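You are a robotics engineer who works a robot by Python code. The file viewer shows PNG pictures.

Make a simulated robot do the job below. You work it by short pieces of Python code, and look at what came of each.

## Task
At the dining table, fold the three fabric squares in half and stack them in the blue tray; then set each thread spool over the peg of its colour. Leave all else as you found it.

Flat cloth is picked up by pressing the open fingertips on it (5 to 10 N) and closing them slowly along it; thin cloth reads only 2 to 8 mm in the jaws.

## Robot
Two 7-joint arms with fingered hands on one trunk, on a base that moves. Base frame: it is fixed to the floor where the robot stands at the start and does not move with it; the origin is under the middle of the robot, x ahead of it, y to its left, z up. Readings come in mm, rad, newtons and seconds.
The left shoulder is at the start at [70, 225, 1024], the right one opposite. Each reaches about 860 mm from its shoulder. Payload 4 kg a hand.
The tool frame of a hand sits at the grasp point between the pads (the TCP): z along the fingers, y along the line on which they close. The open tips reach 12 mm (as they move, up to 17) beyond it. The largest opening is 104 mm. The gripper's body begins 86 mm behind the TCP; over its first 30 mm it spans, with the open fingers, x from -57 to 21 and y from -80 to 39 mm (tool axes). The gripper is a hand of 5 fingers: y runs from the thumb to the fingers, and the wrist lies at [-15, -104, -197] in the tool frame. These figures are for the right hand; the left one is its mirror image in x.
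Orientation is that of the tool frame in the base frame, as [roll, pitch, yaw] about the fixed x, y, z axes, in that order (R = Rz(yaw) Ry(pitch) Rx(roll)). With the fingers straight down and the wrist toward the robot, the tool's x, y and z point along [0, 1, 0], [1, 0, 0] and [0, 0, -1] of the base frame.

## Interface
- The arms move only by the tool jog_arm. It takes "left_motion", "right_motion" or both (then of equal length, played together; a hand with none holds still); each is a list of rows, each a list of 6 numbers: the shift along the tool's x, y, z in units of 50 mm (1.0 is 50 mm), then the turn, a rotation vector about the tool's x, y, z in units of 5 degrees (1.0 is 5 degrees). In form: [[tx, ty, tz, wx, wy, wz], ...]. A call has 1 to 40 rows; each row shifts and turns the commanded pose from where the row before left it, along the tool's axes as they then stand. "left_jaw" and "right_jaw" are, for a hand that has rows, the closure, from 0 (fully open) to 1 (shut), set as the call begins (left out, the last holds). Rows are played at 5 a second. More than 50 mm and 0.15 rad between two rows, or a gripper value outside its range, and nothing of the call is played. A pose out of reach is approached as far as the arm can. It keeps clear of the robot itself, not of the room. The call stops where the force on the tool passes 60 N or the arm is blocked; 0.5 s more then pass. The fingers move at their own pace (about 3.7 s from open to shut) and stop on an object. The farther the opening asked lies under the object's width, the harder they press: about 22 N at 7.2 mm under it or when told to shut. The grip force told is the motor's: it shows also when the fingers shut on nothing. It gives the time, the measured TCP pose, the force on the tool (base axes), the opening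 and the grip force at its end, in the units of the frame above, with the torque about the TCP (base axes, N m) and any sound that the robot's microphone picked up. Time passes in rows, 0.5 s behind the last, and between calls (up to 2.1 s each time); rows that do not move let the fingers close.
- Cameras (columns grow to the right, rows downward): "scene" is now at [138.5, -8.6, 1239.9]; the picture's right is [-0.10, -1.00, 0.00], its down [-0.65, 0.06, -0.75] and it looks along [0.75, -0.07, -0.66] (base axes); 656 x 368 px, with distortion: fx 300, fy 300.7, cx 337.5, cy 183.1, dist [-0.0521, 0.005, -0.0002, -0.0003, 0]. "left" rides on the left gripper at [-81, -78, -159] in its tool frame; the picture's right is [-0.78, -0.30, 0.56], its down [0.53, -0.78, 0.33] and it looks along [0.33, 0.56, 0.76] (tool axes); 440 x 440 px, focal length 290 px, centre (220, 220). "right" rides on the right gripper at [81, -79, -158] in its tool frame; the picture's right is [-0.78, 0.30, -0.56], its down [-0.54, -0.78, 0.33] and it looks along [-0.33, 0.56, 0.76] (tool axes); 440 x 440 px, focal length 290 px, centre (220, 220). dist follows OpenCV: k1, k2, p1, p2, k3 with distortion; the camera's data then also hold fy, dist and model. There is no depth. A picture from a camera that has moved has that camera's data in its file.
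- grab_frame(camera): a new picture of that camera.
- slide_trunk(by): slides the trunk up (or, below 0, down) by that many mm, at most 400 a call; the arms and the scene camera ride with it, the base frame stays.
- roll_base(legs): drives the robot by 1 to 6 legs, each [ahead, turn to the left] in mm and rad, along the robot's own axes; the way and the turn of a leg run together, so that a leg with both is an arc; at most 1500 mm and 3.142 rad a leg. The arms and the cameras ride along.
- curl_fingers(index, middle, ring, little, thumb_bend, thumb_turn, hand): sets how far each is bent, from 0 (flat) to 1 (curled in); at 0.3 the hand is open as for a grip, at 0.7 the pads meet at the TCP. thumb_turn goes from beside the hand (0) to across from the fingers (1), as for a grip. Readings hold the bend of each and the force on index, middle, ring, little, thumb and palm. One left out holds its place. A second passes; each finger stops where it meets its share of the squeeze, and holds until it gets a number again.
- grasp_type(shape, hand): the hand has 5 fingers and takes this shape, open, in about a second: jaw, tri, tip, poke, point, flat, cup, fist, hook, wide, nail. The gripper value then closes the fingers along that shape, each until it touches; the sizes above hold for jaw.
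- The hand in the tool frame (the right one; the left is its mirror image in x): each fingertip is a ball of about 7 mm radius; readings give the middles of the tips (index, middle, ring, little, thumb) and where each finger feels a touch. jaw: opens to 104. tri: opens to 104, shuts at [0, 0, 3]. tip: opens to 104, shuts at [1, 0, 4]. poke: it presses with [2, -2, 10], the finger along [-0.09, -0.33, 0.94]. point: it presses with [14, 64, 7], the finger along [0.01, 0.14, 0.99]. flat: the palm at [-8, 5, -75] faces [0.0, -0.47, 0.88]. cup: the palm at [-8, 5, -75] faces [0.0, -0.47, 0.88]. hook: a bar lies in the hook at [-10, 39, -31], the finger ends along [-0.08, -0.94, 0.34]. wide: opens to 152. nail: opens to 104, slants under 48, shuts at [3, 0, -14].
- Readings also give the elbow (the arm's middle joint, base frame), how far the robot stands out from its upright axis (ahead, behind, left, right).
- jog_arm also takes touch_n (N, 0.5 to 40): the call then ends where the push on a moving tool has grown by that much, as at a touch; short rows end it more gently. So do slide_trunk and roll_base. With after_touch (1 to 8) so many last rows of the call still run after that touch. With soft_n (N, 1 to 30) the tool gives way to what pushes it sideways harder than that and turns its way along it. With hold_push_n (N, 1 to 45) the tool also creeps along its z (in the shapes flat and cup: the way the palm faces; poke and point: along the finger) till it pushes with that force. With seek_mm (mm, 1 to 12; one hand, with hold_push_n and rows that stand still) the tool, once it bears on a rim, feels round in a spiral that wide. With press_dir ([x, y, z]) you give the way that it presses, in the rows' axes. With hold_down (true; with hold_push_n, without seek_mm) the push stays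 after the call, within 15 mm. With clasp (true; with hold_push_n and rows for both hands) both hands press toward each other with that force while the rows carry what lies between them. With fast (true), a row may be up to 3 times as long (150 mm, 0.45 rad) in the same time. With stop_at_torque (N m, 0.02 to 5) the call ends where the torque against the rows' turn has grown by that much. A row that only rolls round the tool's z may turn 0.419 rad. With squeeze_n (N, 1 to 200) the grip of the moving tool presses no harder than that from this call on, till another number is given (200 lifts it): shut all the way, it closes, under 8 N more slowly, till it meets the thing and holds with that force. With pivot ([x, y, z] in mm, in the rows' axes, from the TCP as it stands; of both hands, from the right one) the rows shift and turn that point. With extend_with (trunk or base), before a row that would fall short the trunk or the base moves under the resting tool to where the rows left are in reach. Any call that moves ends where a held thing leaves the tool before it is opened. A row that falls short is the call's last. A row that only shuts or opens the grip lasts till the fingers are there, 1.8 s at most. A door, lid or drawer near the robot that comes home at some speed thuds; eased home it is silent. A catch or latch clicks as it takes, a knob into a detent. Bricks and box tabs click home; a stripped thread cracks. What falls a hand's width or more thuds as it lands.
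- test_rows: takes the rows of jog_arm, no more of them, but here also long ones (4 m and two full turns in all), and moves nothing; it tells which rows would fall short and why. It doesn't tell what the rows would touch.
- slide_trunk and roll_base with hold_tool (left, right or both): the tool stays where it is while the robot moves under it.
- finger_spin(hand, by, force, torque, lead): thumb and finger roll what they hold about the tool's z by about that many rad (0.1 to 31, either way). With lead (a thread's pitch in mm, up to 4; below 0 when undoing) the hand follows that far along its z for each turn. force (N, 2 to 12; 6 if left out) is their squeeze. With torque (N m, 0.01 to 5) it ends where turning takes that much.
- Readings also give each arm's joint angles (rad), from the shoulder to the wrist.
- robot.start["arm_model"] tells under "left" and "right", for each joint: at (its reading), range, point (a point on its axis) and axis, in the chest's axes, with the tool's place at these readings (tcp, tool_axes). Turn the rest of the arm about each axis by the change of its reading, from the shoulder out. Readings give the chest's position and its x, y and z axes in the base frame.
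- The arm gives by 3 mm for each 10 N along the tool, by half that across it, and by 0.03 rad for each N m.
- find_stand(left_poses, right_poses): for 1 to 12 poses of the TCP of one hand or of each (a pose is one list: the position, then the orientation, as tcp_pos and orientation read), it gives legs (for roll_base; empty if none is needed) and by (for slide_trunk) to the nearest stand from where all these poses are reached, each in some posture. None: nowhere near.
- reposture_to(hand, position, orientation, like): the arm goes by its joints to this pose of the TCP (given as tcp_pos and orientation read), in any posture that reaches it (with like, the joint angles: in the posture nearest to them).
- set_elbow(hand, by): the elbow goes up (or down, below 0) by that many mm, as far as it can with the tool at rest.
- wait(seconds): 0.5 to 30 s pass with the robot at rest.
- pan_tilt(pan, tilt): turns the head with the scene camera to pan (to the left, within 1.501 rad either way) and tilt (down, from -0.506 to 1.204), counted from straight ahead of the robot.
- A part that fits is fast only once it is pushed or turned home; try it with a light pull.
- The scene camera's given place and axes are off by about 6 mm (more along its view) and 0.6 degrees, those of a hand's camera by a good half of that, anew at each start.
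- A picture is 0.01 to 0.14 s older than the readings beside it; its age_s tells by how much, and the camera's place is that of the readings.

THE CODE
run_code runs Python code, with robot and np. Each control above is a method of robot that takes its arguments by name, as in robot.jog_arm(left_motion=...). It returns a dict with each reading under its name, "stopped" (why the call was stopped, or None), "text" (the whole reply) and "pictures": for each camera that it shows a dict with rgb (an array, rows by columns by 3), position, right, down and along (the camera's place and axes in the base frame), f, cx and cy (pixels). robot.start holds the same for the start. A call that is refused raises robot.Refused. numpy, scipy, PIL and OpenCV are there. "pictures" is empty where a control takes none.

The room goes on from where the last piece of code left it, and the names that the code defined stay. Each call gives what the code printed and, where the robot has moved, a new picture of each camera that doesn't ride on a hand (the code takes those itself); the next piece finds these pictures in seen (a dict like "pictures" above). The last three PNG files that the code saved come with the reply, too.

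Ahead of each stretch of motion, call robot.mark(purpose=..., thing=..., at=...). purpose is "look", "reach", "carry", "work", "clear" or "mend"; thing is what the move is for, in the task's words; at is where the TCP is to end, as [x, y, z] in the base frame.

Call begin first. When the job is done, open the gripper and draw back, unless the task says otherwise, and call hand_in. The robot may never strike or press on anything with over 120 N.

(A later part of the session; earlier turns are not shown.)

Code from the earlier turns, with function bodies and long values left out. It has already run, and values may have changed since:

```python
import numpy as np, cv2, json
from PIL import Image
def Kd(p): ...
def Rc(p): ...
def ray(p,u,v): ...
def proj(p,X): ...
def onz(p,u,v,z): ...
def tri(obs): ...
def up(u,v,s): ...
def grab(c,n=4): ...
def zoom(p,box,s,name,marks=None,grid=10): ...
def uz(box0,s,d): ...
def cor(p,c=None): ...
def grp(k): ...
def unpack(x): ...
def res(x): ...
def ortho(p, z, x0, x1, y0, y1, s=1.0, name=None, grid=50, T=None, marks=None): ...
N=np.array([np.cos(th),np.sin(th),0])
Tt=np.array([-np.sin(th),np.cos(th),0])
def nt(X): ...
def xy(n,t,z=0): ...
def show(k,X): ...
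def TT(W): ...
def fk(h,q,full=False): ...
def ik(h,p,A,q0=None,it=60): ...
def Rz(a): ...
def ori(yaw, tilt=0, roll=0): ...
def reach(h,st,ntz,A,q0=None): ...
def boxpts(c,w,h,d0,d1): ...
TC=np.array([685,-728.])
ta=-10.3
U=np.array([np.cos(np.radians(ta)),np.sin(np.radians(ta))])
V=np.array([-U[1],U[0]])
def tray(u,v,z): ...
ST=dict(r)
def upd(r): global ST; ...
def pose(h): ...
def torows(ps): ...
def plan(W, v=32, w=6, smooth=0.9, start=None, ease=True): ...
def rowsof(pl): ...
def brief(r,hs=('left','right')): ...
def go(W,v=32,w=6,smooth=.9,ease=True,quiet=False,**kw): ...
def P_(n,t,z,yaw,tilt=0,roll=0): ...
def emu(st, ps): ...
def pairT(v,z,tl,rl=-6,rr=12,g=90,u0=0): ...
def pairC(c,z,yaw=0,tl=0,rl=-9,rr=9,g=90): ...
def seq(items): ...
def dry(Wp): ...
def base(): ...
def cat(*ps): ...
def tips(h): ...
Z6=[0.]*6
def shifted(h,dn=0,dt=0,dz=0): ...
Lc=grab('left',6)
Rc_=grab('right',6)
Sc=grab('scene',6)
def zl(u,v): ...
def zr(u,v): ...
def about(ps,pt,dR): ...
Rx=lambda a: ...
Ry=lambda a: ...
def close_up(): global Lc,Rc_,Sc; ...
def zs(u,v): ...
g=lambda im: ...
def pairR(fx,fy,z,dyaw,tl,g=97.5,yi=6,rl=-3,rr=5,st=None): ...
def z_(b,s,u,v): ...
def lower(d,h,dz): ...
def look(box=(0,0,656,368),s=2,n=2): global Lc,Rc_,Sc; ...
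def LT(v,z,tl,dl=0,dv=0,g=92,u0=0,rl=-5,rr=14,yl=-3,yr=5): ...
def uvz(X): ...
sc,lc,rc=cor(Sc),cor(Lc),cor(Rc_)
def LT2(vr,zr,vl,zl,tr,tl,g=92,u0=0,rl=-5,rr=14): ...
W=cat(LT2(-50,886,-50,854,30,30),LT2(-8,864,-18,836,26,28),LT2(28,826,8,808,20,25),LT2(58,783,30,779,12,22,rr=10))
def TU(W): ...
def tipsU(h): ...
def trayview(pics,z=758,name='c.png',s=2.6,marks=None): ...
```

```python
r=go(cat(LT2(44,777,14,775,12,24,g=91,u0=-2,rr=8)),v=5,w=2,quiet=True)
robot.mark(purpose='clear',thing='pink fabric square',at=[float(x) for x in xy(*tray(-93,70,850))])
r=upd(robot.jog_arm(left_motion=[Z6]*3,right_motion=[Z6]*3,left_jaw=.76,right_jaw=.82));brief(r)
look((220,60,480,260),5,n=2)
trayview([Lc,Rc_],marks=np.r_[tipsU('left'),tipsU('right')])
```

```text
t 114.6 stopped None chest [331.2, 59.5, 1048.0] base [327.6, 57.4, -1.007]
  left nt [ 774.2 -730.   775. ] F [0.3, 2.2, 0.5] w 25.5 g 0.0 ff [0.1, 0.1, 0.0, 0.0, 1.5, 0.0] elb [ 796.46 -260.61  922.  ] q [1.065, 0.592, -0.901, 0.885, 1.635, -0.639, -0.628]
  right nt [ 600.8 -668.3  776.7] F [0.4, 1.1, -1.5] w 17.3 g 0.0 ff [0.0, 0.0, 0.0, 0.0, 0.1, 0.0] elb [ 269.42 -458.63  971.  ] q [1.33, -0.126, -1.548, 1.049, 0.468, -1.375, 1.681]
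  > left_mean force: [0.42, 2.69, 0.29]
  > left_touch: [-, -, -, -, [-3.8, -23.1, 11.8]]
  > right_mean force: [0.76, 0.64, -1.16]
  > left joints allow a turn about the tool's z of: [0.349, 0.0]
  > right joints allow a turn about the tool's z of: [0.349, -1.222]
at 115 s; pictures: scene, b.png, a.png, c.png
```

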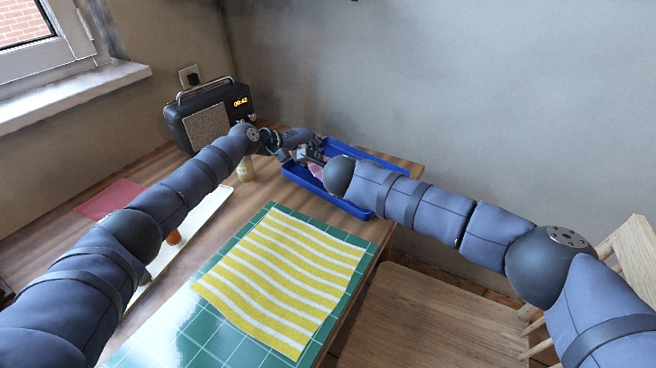

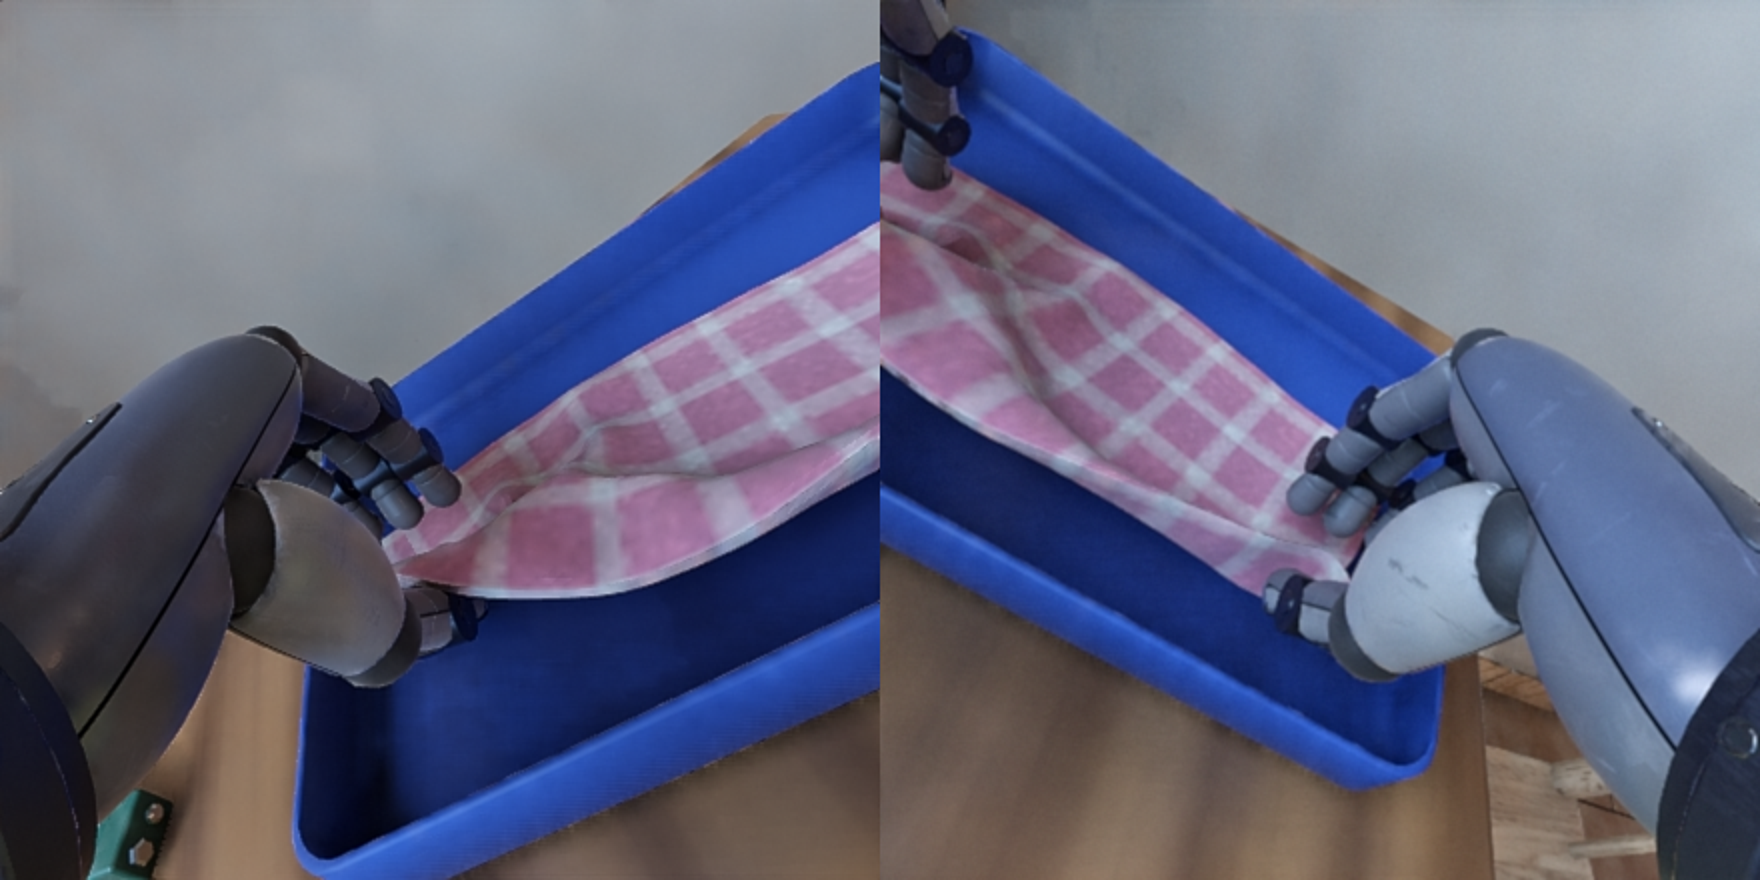

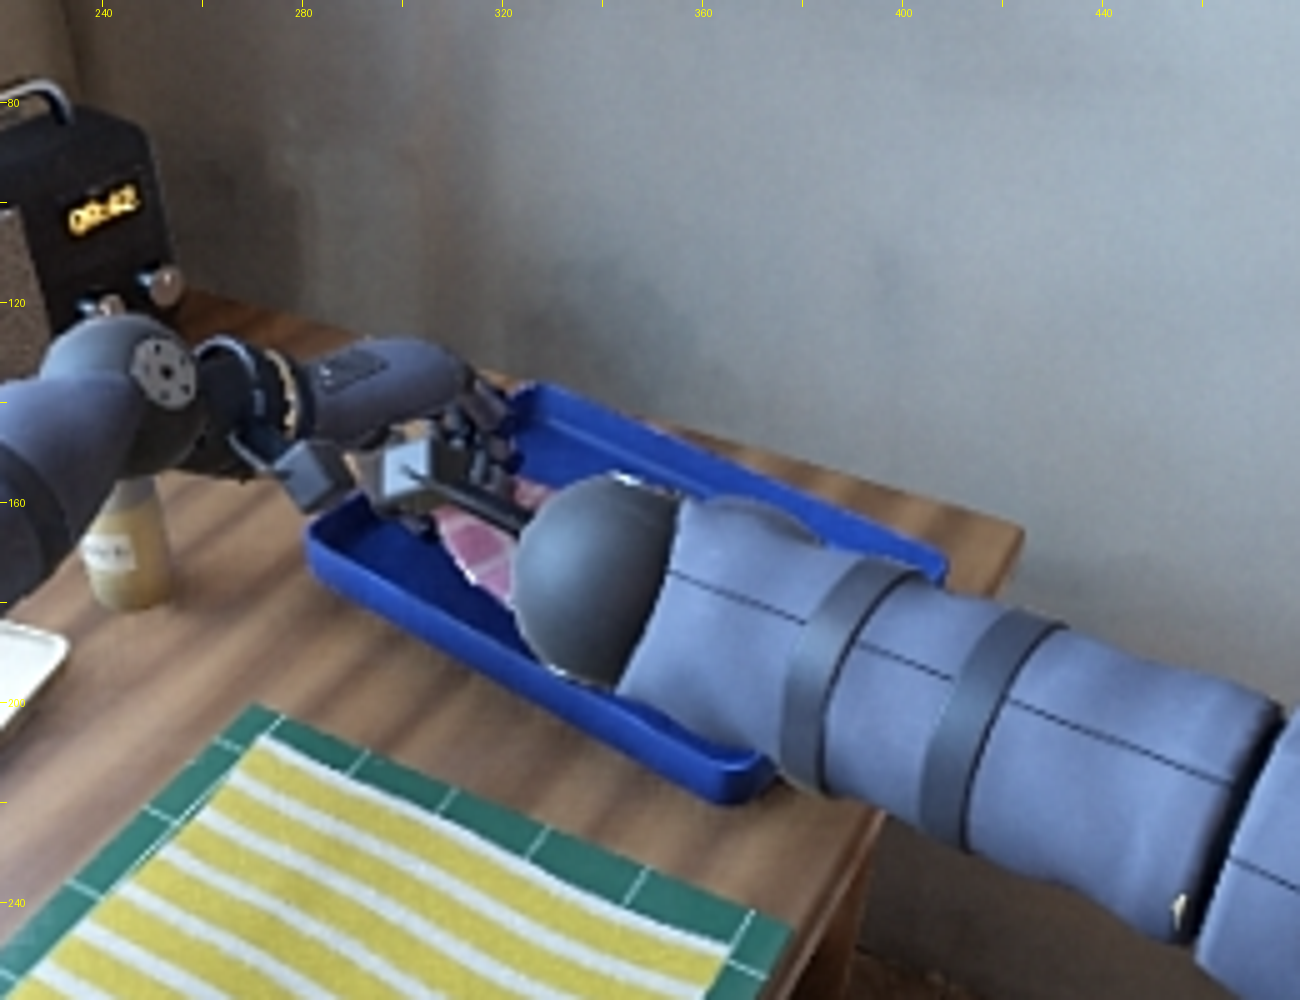

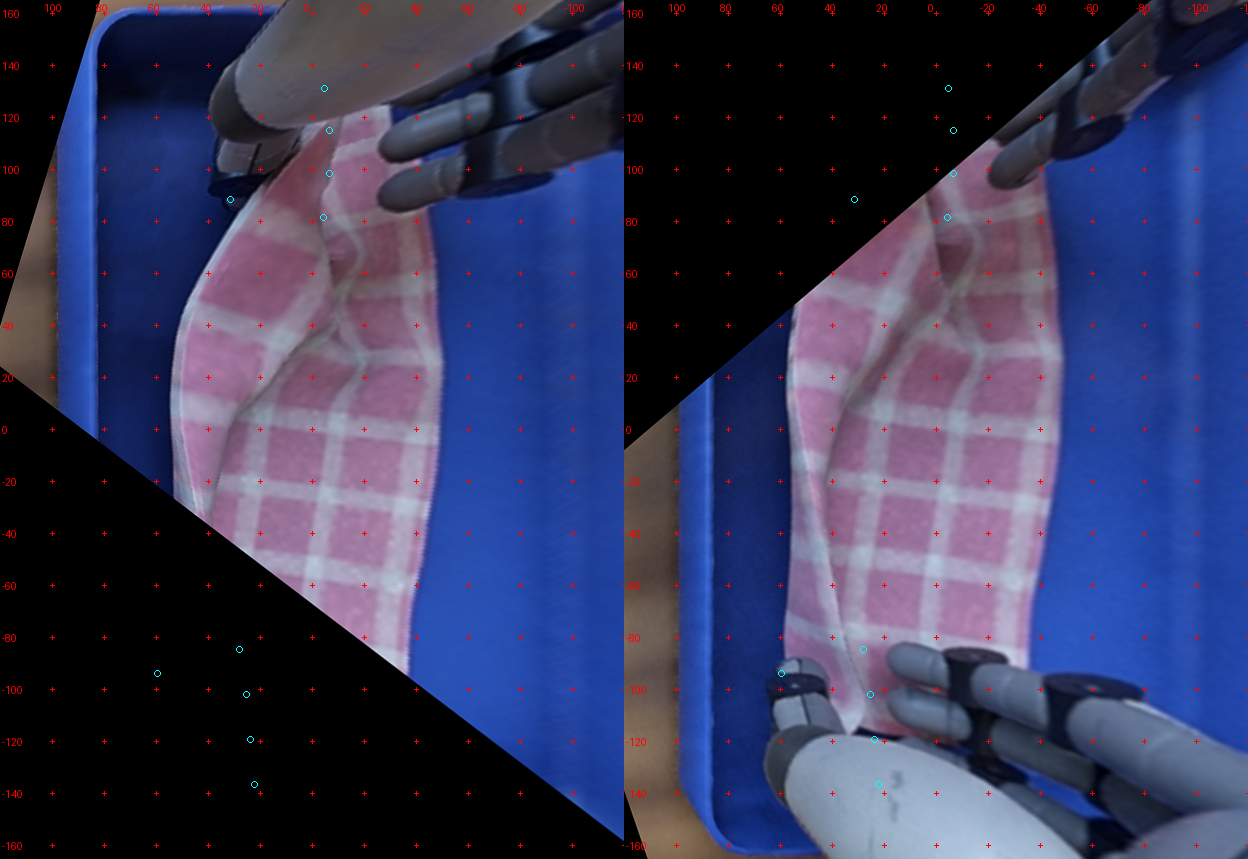

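```python
W=cat(LT2(55,775,33,775,5,15,g=91,u0=-2,rr=6,rl=-3),LT2(66,774,56,773,0,6,g=91,u0=-2,rr=6,rl=-3))
dry(W)
r=go(W,v=5,w=2.5,smooth=.5)
look((220,60,480,260),5,n=2)
trayview([Lc,Rc_],marks=np.r_[tipsU('left'),tipsU('right')])
```

```text
['every row is in reach']
t 117.0 stopped None chest [331.4, 59.5, 1047.7] base [327.6, 57.4, -1.007]
  left nt [ 783.3 -688.8  772.8] F [0.3, 2.0, -1.3] w 20.1 g 1.3 ff [0.0, 0.0, 0.0, 0.2, 0.1, 0.0] elb [ 811.35 -263.3   958.  ] q [1.203, 0.648, -1.1, 0.949, 1.471, -0.88, -0.339]
  right nt [ 606.1 -646.1  773.8] F [-0.9, 0.2, 0.4] w 17.3 g 0.1 ff [0.0, 0.1, 0.0, 0.0, 0.1, 0.0] elb [ 281.69 -453.13  975.  ] q [1.333, -0.168, -1.44, 0.951, 0.648, -1.414, 1.527]
  > left joints allow a turn about the tool's z of: [0.524, -1.92]
  > right joints allow a turn about the tool's z of: [0.349, -1.92]
at 117 s; pictures: scene, b.png, a.png, c.png
```

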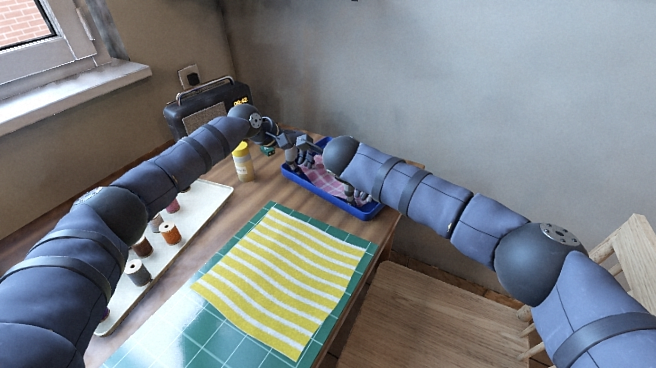

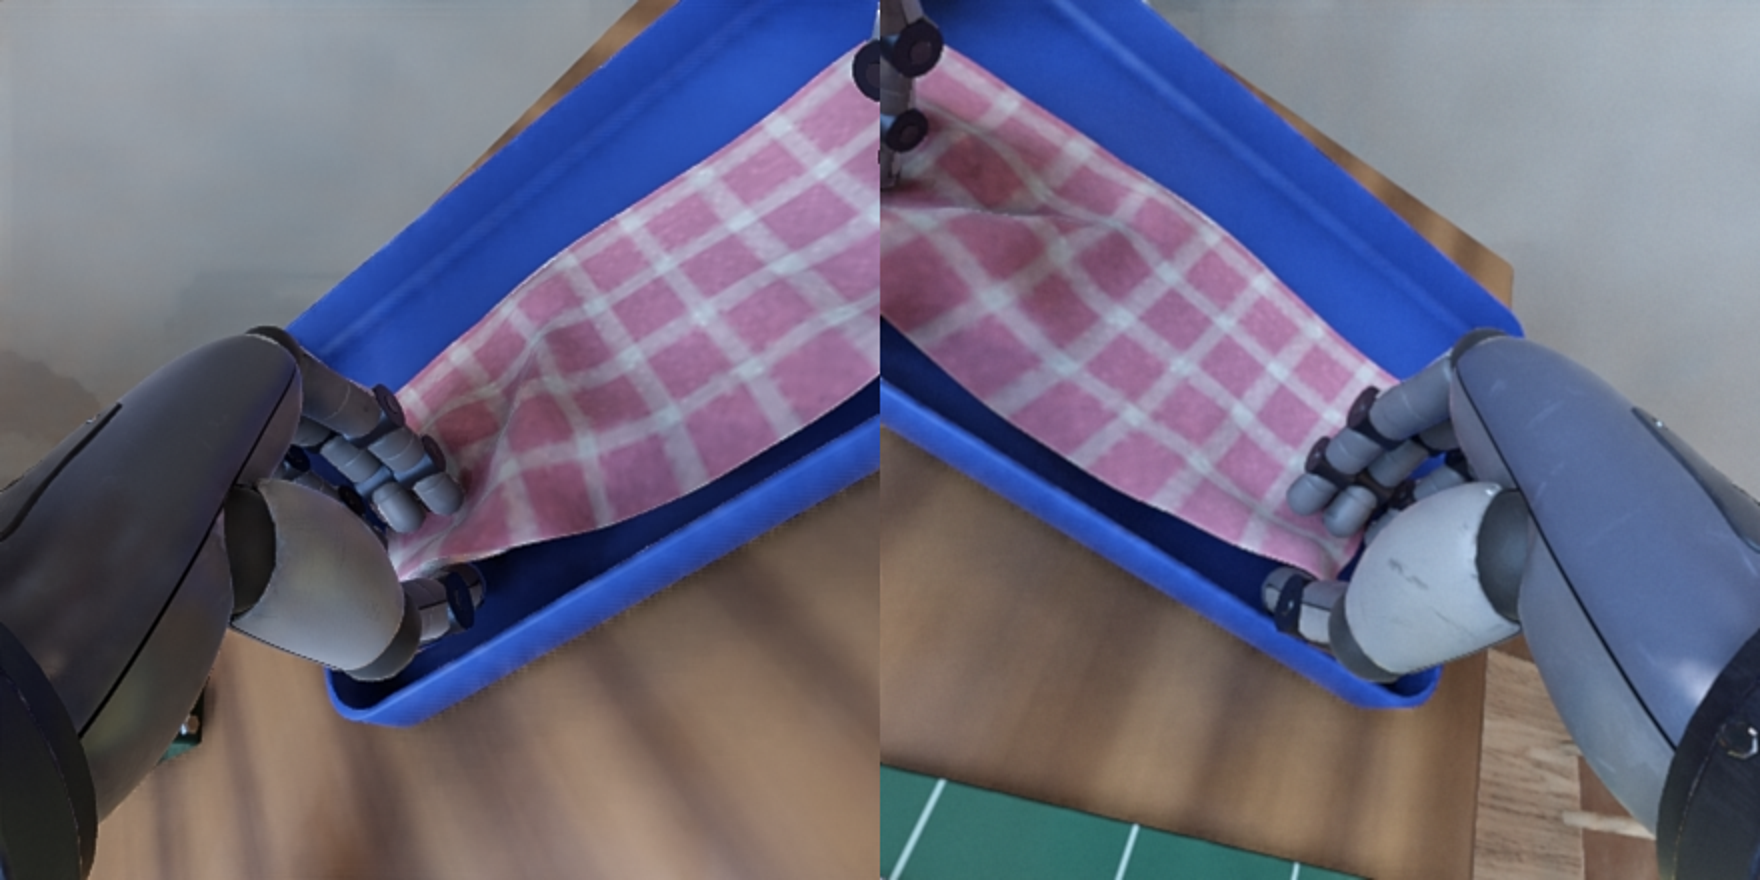

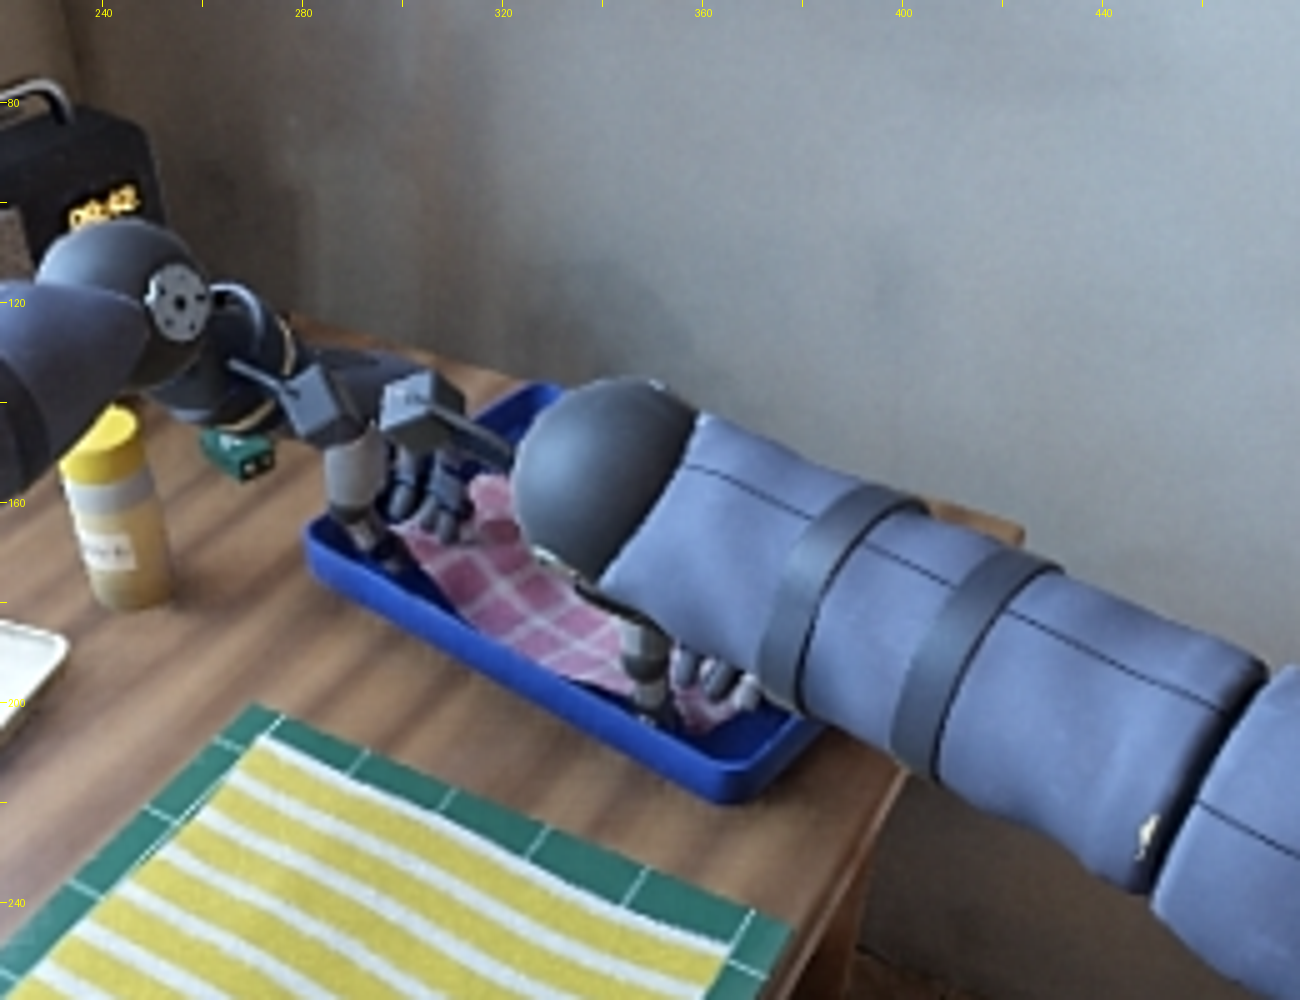

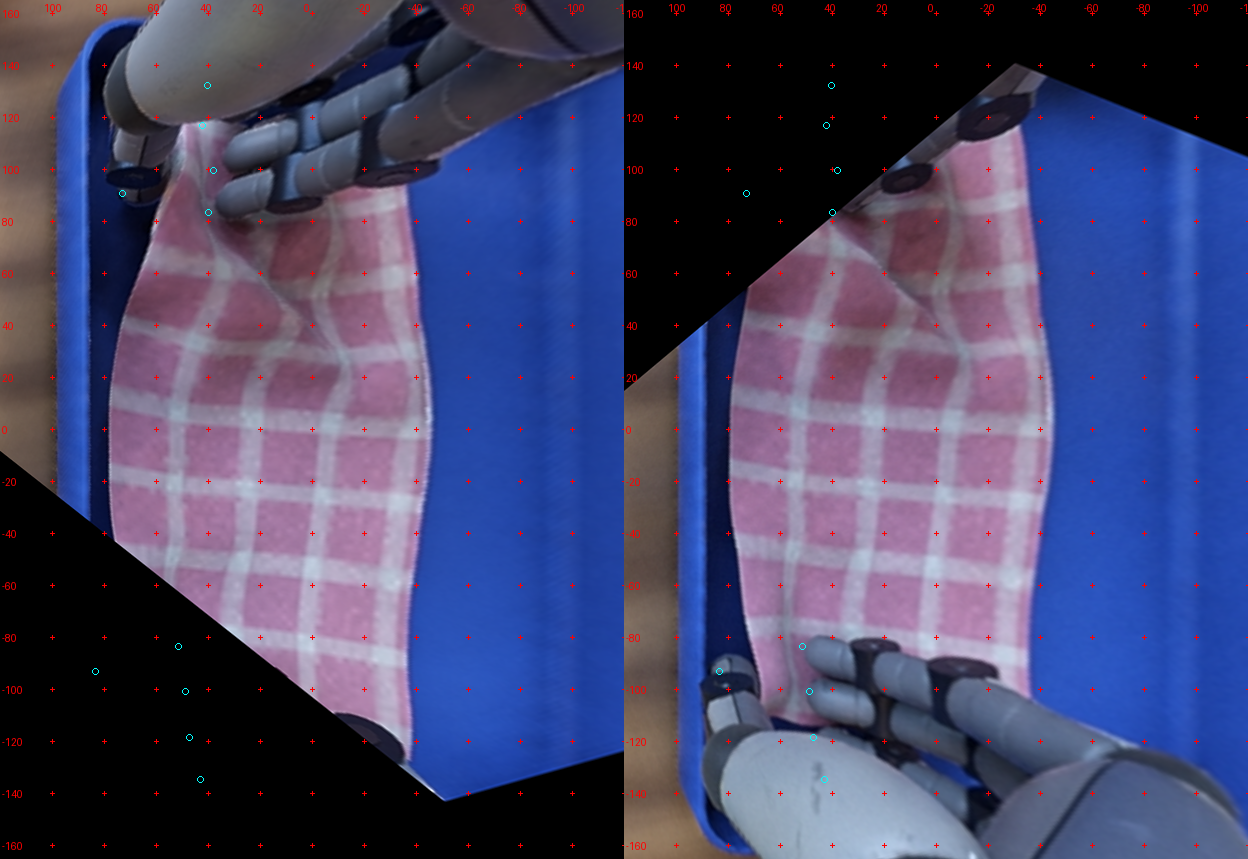

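```python
sc=cor(Sc)
for u,v in [(636,214),(612,238)]:
    o,d=ray(sc,u,v);o_,d_=nt(o),nt(d);print('chair top',o_+d_*(-772-o_[1])/d_[1])
def pairP(cl,cr,z,yaw,tl=1.3,yi=6): return {'left':P_(*cl,z,yaw-yi,tl,0),'right':P_(*cr,z,yaw+yi,tl,0)}
up1=LT2(66,800,58,800,2,6,g=93,u0=-2,rr=6,rl=-3)
r=go(cat(up1),v=6,smooth=.5,left_jaw=.62,quiet=True)
W=cat(LT2(95,850,95,850,3,3,g=96,u0=-4,rr=4,rl=-2),pairP((755,-418),(559,-412),835,-90))
dry(W)
robot.mark(purpose='reach',thing='yellow fabric square',at=[float(x) for x in xy(559,-412,767)])
r=go(W,v=[22,28],left_jaw=.42,right_jaw=.42)
look((150,90,480,368),4,n=4)
trayview([Sc,Lc,Rc_],s=2.4)
```

```text
chair top [  78.57 -772.    862.77]
chair top [  82.86 -772.    790.59]
    ['every row is in reach']
t 122.5 stopped None chest [331.3, 59.5, 1046.6] base [327.6, 57.4, -1.007]
  left nt [ 754.3 -417.9  835.2] F [0.7, 1.5, -0.9] w 58.5 g 0.0 ff [0.0, 0.0, 0.0, 0.0, 0.1, 0.0] elb [ 897.41  -22.07 1031.  ] q [1.075, 1.478, -1.11, 2.187, 1.246, -0.942, 0.44]
  right nt [ 558.9 -411.6  833.8] F [-0.2, 1.8, -0.3] w 59.5 g 0.1 ff [0.1, 0.0, 0.0, 0.1, 0.0, 0.0] elb [ 268.26 -468.76 1033.  ] q [1.531, -0.117, -1.6, 1.831, 0.922, -1.874, 2.005]
  > left joints allow a turn about the tool's z of: [3.491, -2.443]
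  > right joints allow a turn about the tool's z of: [0.873, -3.84]
at 122 s; pictures: scene, b.png, a.png, c.png
```

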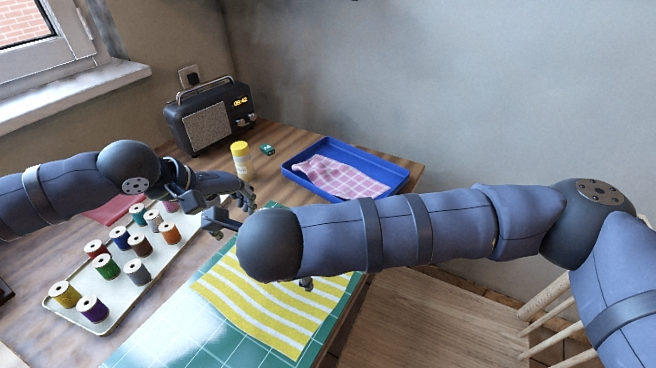

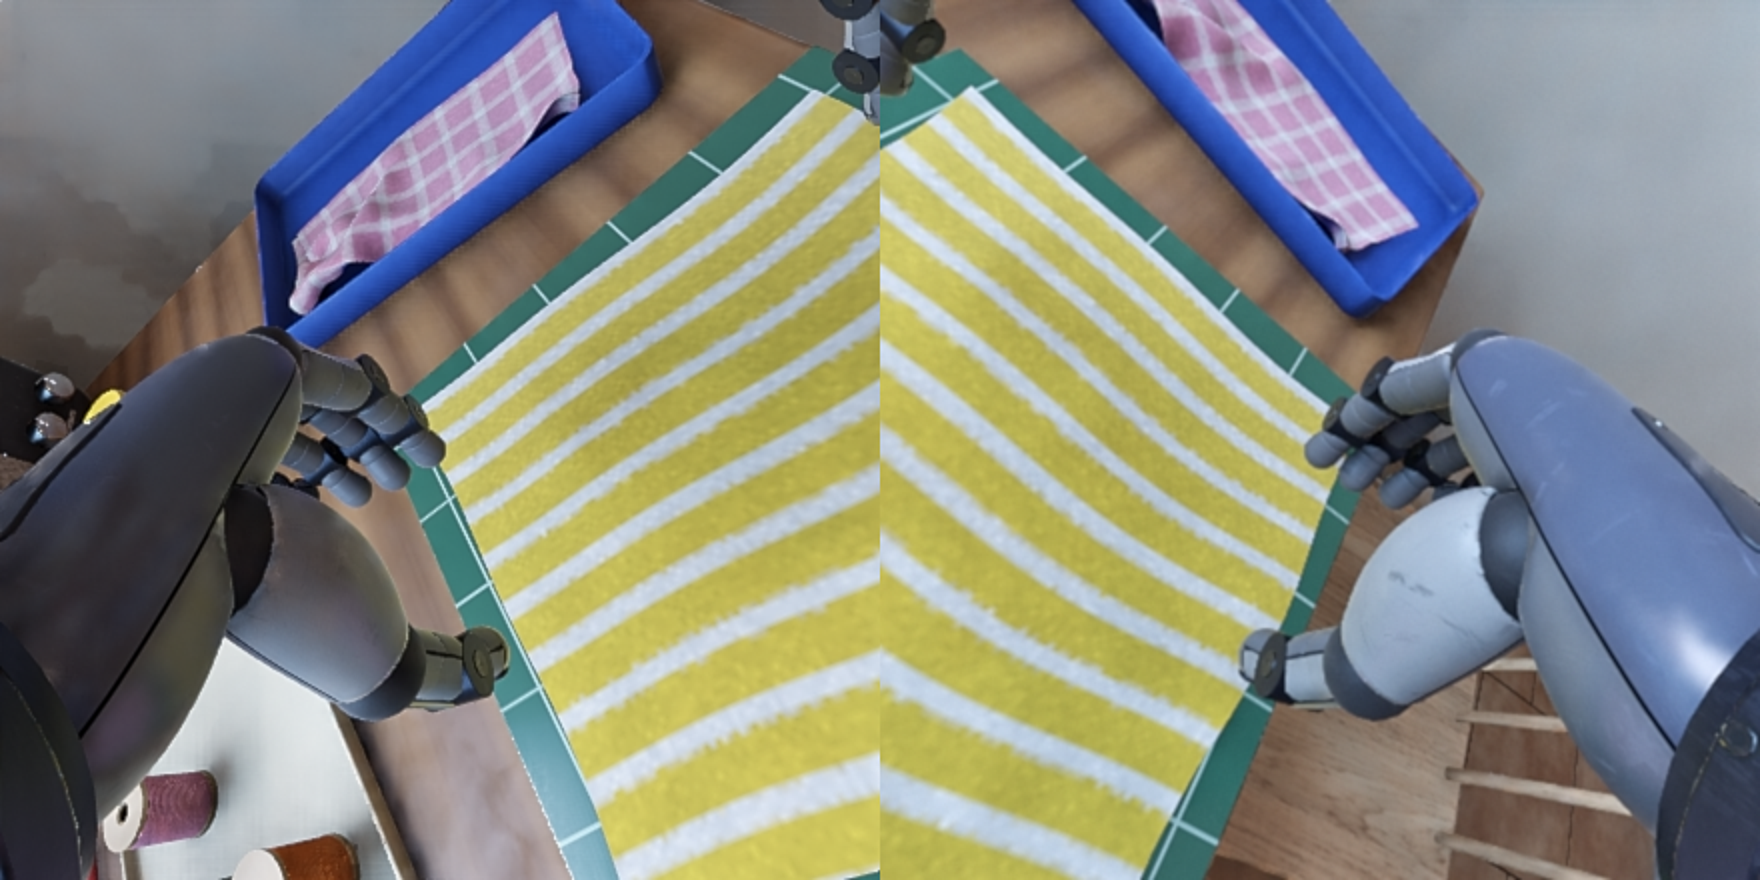

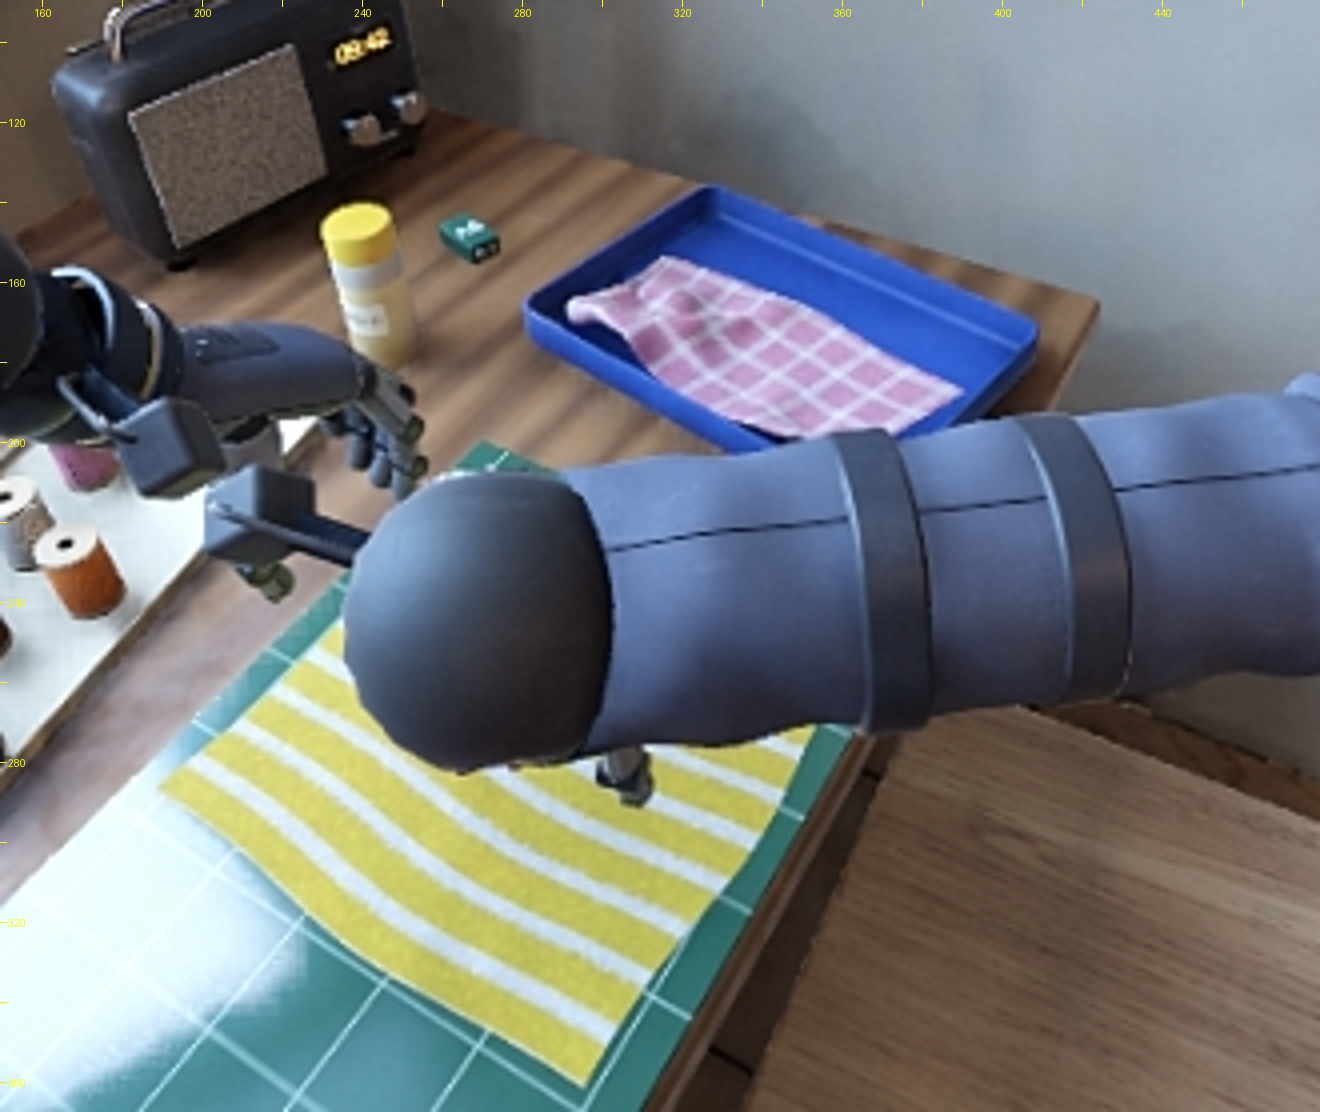

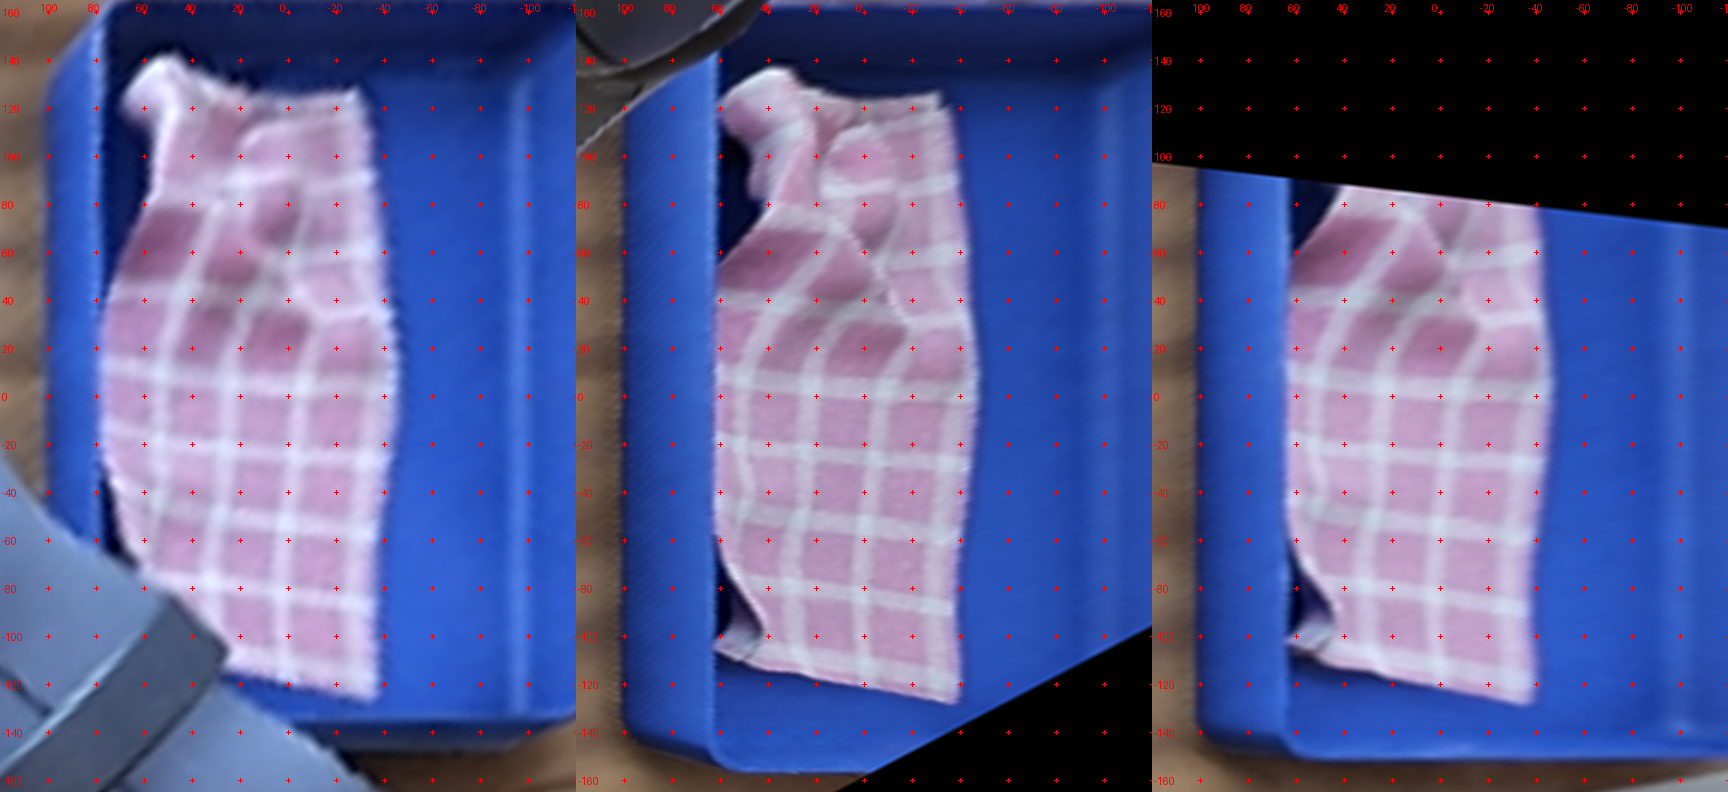

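```python
mk=np.r_[tips('left'),tips('right')]
Image.fromarray(np.hstack([np.array(ortho(p,756.5,500,820,-570,-260,1.9,None,T=TT,grid=20,marks=mk)) for p in (Sc,Lc,Rc_)])).save('c.png')
```

```text
at 122 s; pictures: c.png
```

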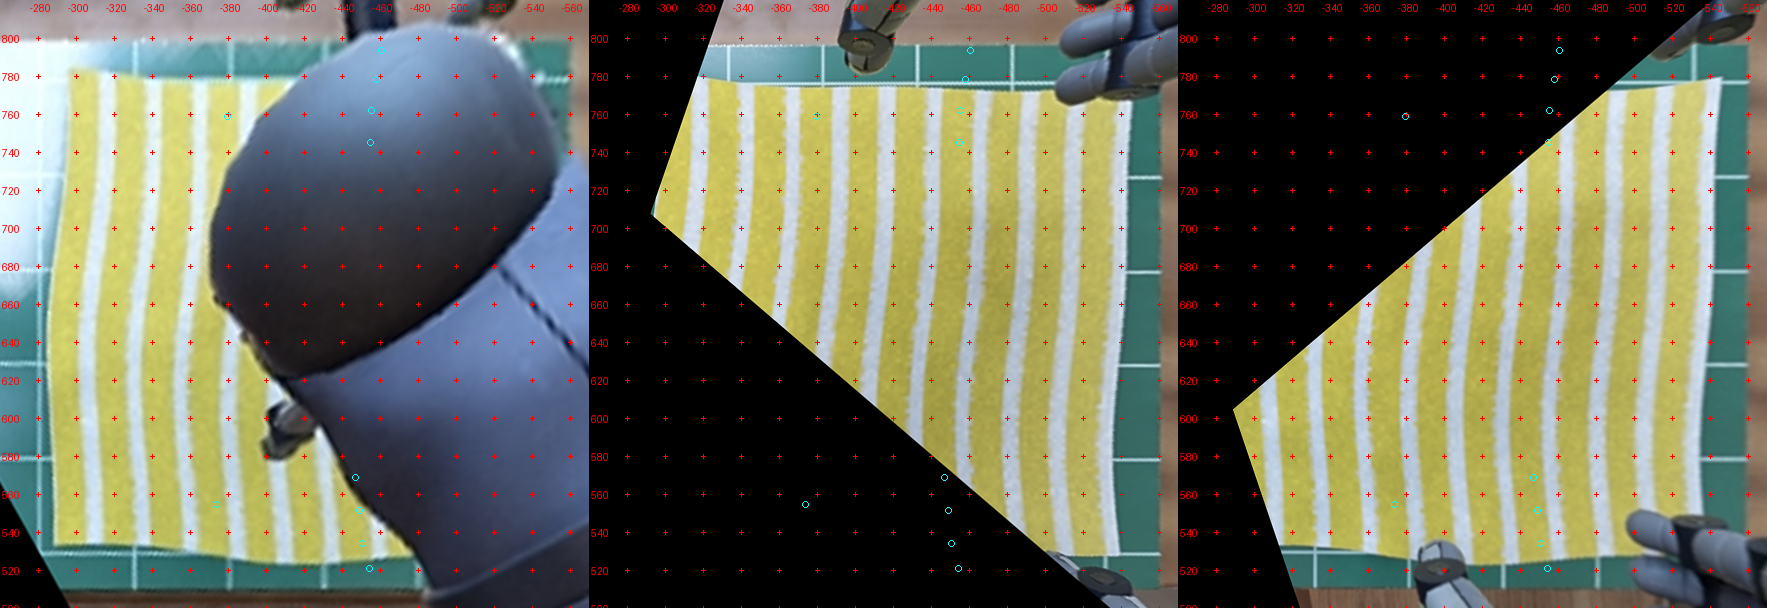

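```python
cl,cr=(746,-421),(552,-412)
W=cat(pairP(cl,cr,790,-92.5),pairP(cl,cr,769,-92.5))
r=go(W,v=[18,8],smooth=.6,quiet=True)
r=upd(robot.jog_arm(left_motion=[Z6]*5,right_motion=[Z6]*5,hold_push_n=7));brief(r)
print(tips('left'),tips('right'))
robot.mark(purpose='work',thing='yellow fabric square',at=[float(x) for x in xy(*cr,766)])
r=upd(robot.jog_arm(left_motion=[Z6]*10,right_motion=[Z6]*10,left_jaw=1,right_jaw=1,hold_push_n=7,squeeze_n=12));brief(r)
print(ST['left_fingertips'],ST['right_fingertips'])
look((150,150,400,368),5,n=2)
```

```text
t 125.6 stopped None chest [330.1, 60.1, 1054.0] base [327.6, 57.4, -1.007]
  left nt [ 745.9 -421.1  766.9] F [0.2, 1.6, 7.1] w 61.2 g 0.0 ff [0.1, 0.0, 0.0, 0.0, 0.9, 0.0] elb [ 896.93  -36.62 1019.  ] q [0.944, 1.415, -1.211, 2.128, 1.077, -0.78, 0.452]
  right nt [ 552.2 -411.8  767.1] F [1.4, 1.0, 7.9] w 59.8 g 0.1 ff [0.0, 0.0, 0.0, 0.0, 0.0, 0.0] elb [ 263.77 -463.11  985.  ] q [1.365, -0.105, -1.7, 1.792, 0.766, -1.836, 2.042]
  > left_mean force: [0.41, 1.85, 5.38]
  > left_touch: [-, -, -, -, [-3.7, -42.7, 12.4]]
  > right_mean force: [0.74, 1.32, 5.73]
  > left joints allow a turn about the tool's z of: [3.316, -2.443]
  > right joints allow a turn about the tool's z of: [1.047, -3.84]
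[[ 734.58 -457.53  763.66]
 [ 751.33 -459.14  763.75]
 [ 767.62 -462.47  765.76]
 [ 782.55 -466.08  779.99]
 [ 751.15 -383.77  763.34]] [[ 560.64 -447.82  763.59]
 [ 543.18 -448.91  763.63]
 [ 525.91 -450.06  766.18]
 [ 512.64 -453.27  780.18]
 [ 549.51 -374.06  763.61]]
t 128.4 stopped stopped in row 1 (left hand): the held thing left the tool; the commanded pose is now the measured one chest [330.8, 59.8, 1053.8] base [327.6, 57.4, -1.007]
  left nt [ 746.6 -420.2  766.7] F [-0.2, -0.2, 0.5] w 13.9 g 0.1 ff [0.0, 0.0, 0.0, 0.0, 0.1, 0.1] elb [ 896.28  -35.37 1020.  ] q [0.942, 1.421, -1.211, 2.133, 1.077, -0.778, 0.452]
  right nt [ 552.5 -411.8  767.7] F [1.9, 1.6, 3.5] w 14.6 g 3.0 ff [0.0, 0.1, 0.0, 0.0, 0.0, 0.0] elb [ 263.77 -463.11  985.  ] q [1.367, -0.106, -1.702, 1.798, 0.763, -1.841, 2.046]
  > left joints allow a turn about the tool's z of: [3.316, -2.443]
  > right joints allow a turn about the tool's z of: [1.047, -3.84]
  > stopped in row 1 (left hand): the held thing left the tool; the commanded pose is now the measured one
[[-5.9, 1.0, 2.8], [11.1, 12.0, 3.5], [27.6, 1.8, 1.4], [42.1, 5.1, -12.2], [-0.5, -24.3, 2.8]] [[6.2, 8.3, 3.4], [-10.5, 3.5, 4.5], [-28.2, 1.4, -0.6], [-41.7, 2.7, -12.2], [0.6, -29.5, 2.7]]
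at 129 s; pictures: scene, b.png, a.png
```

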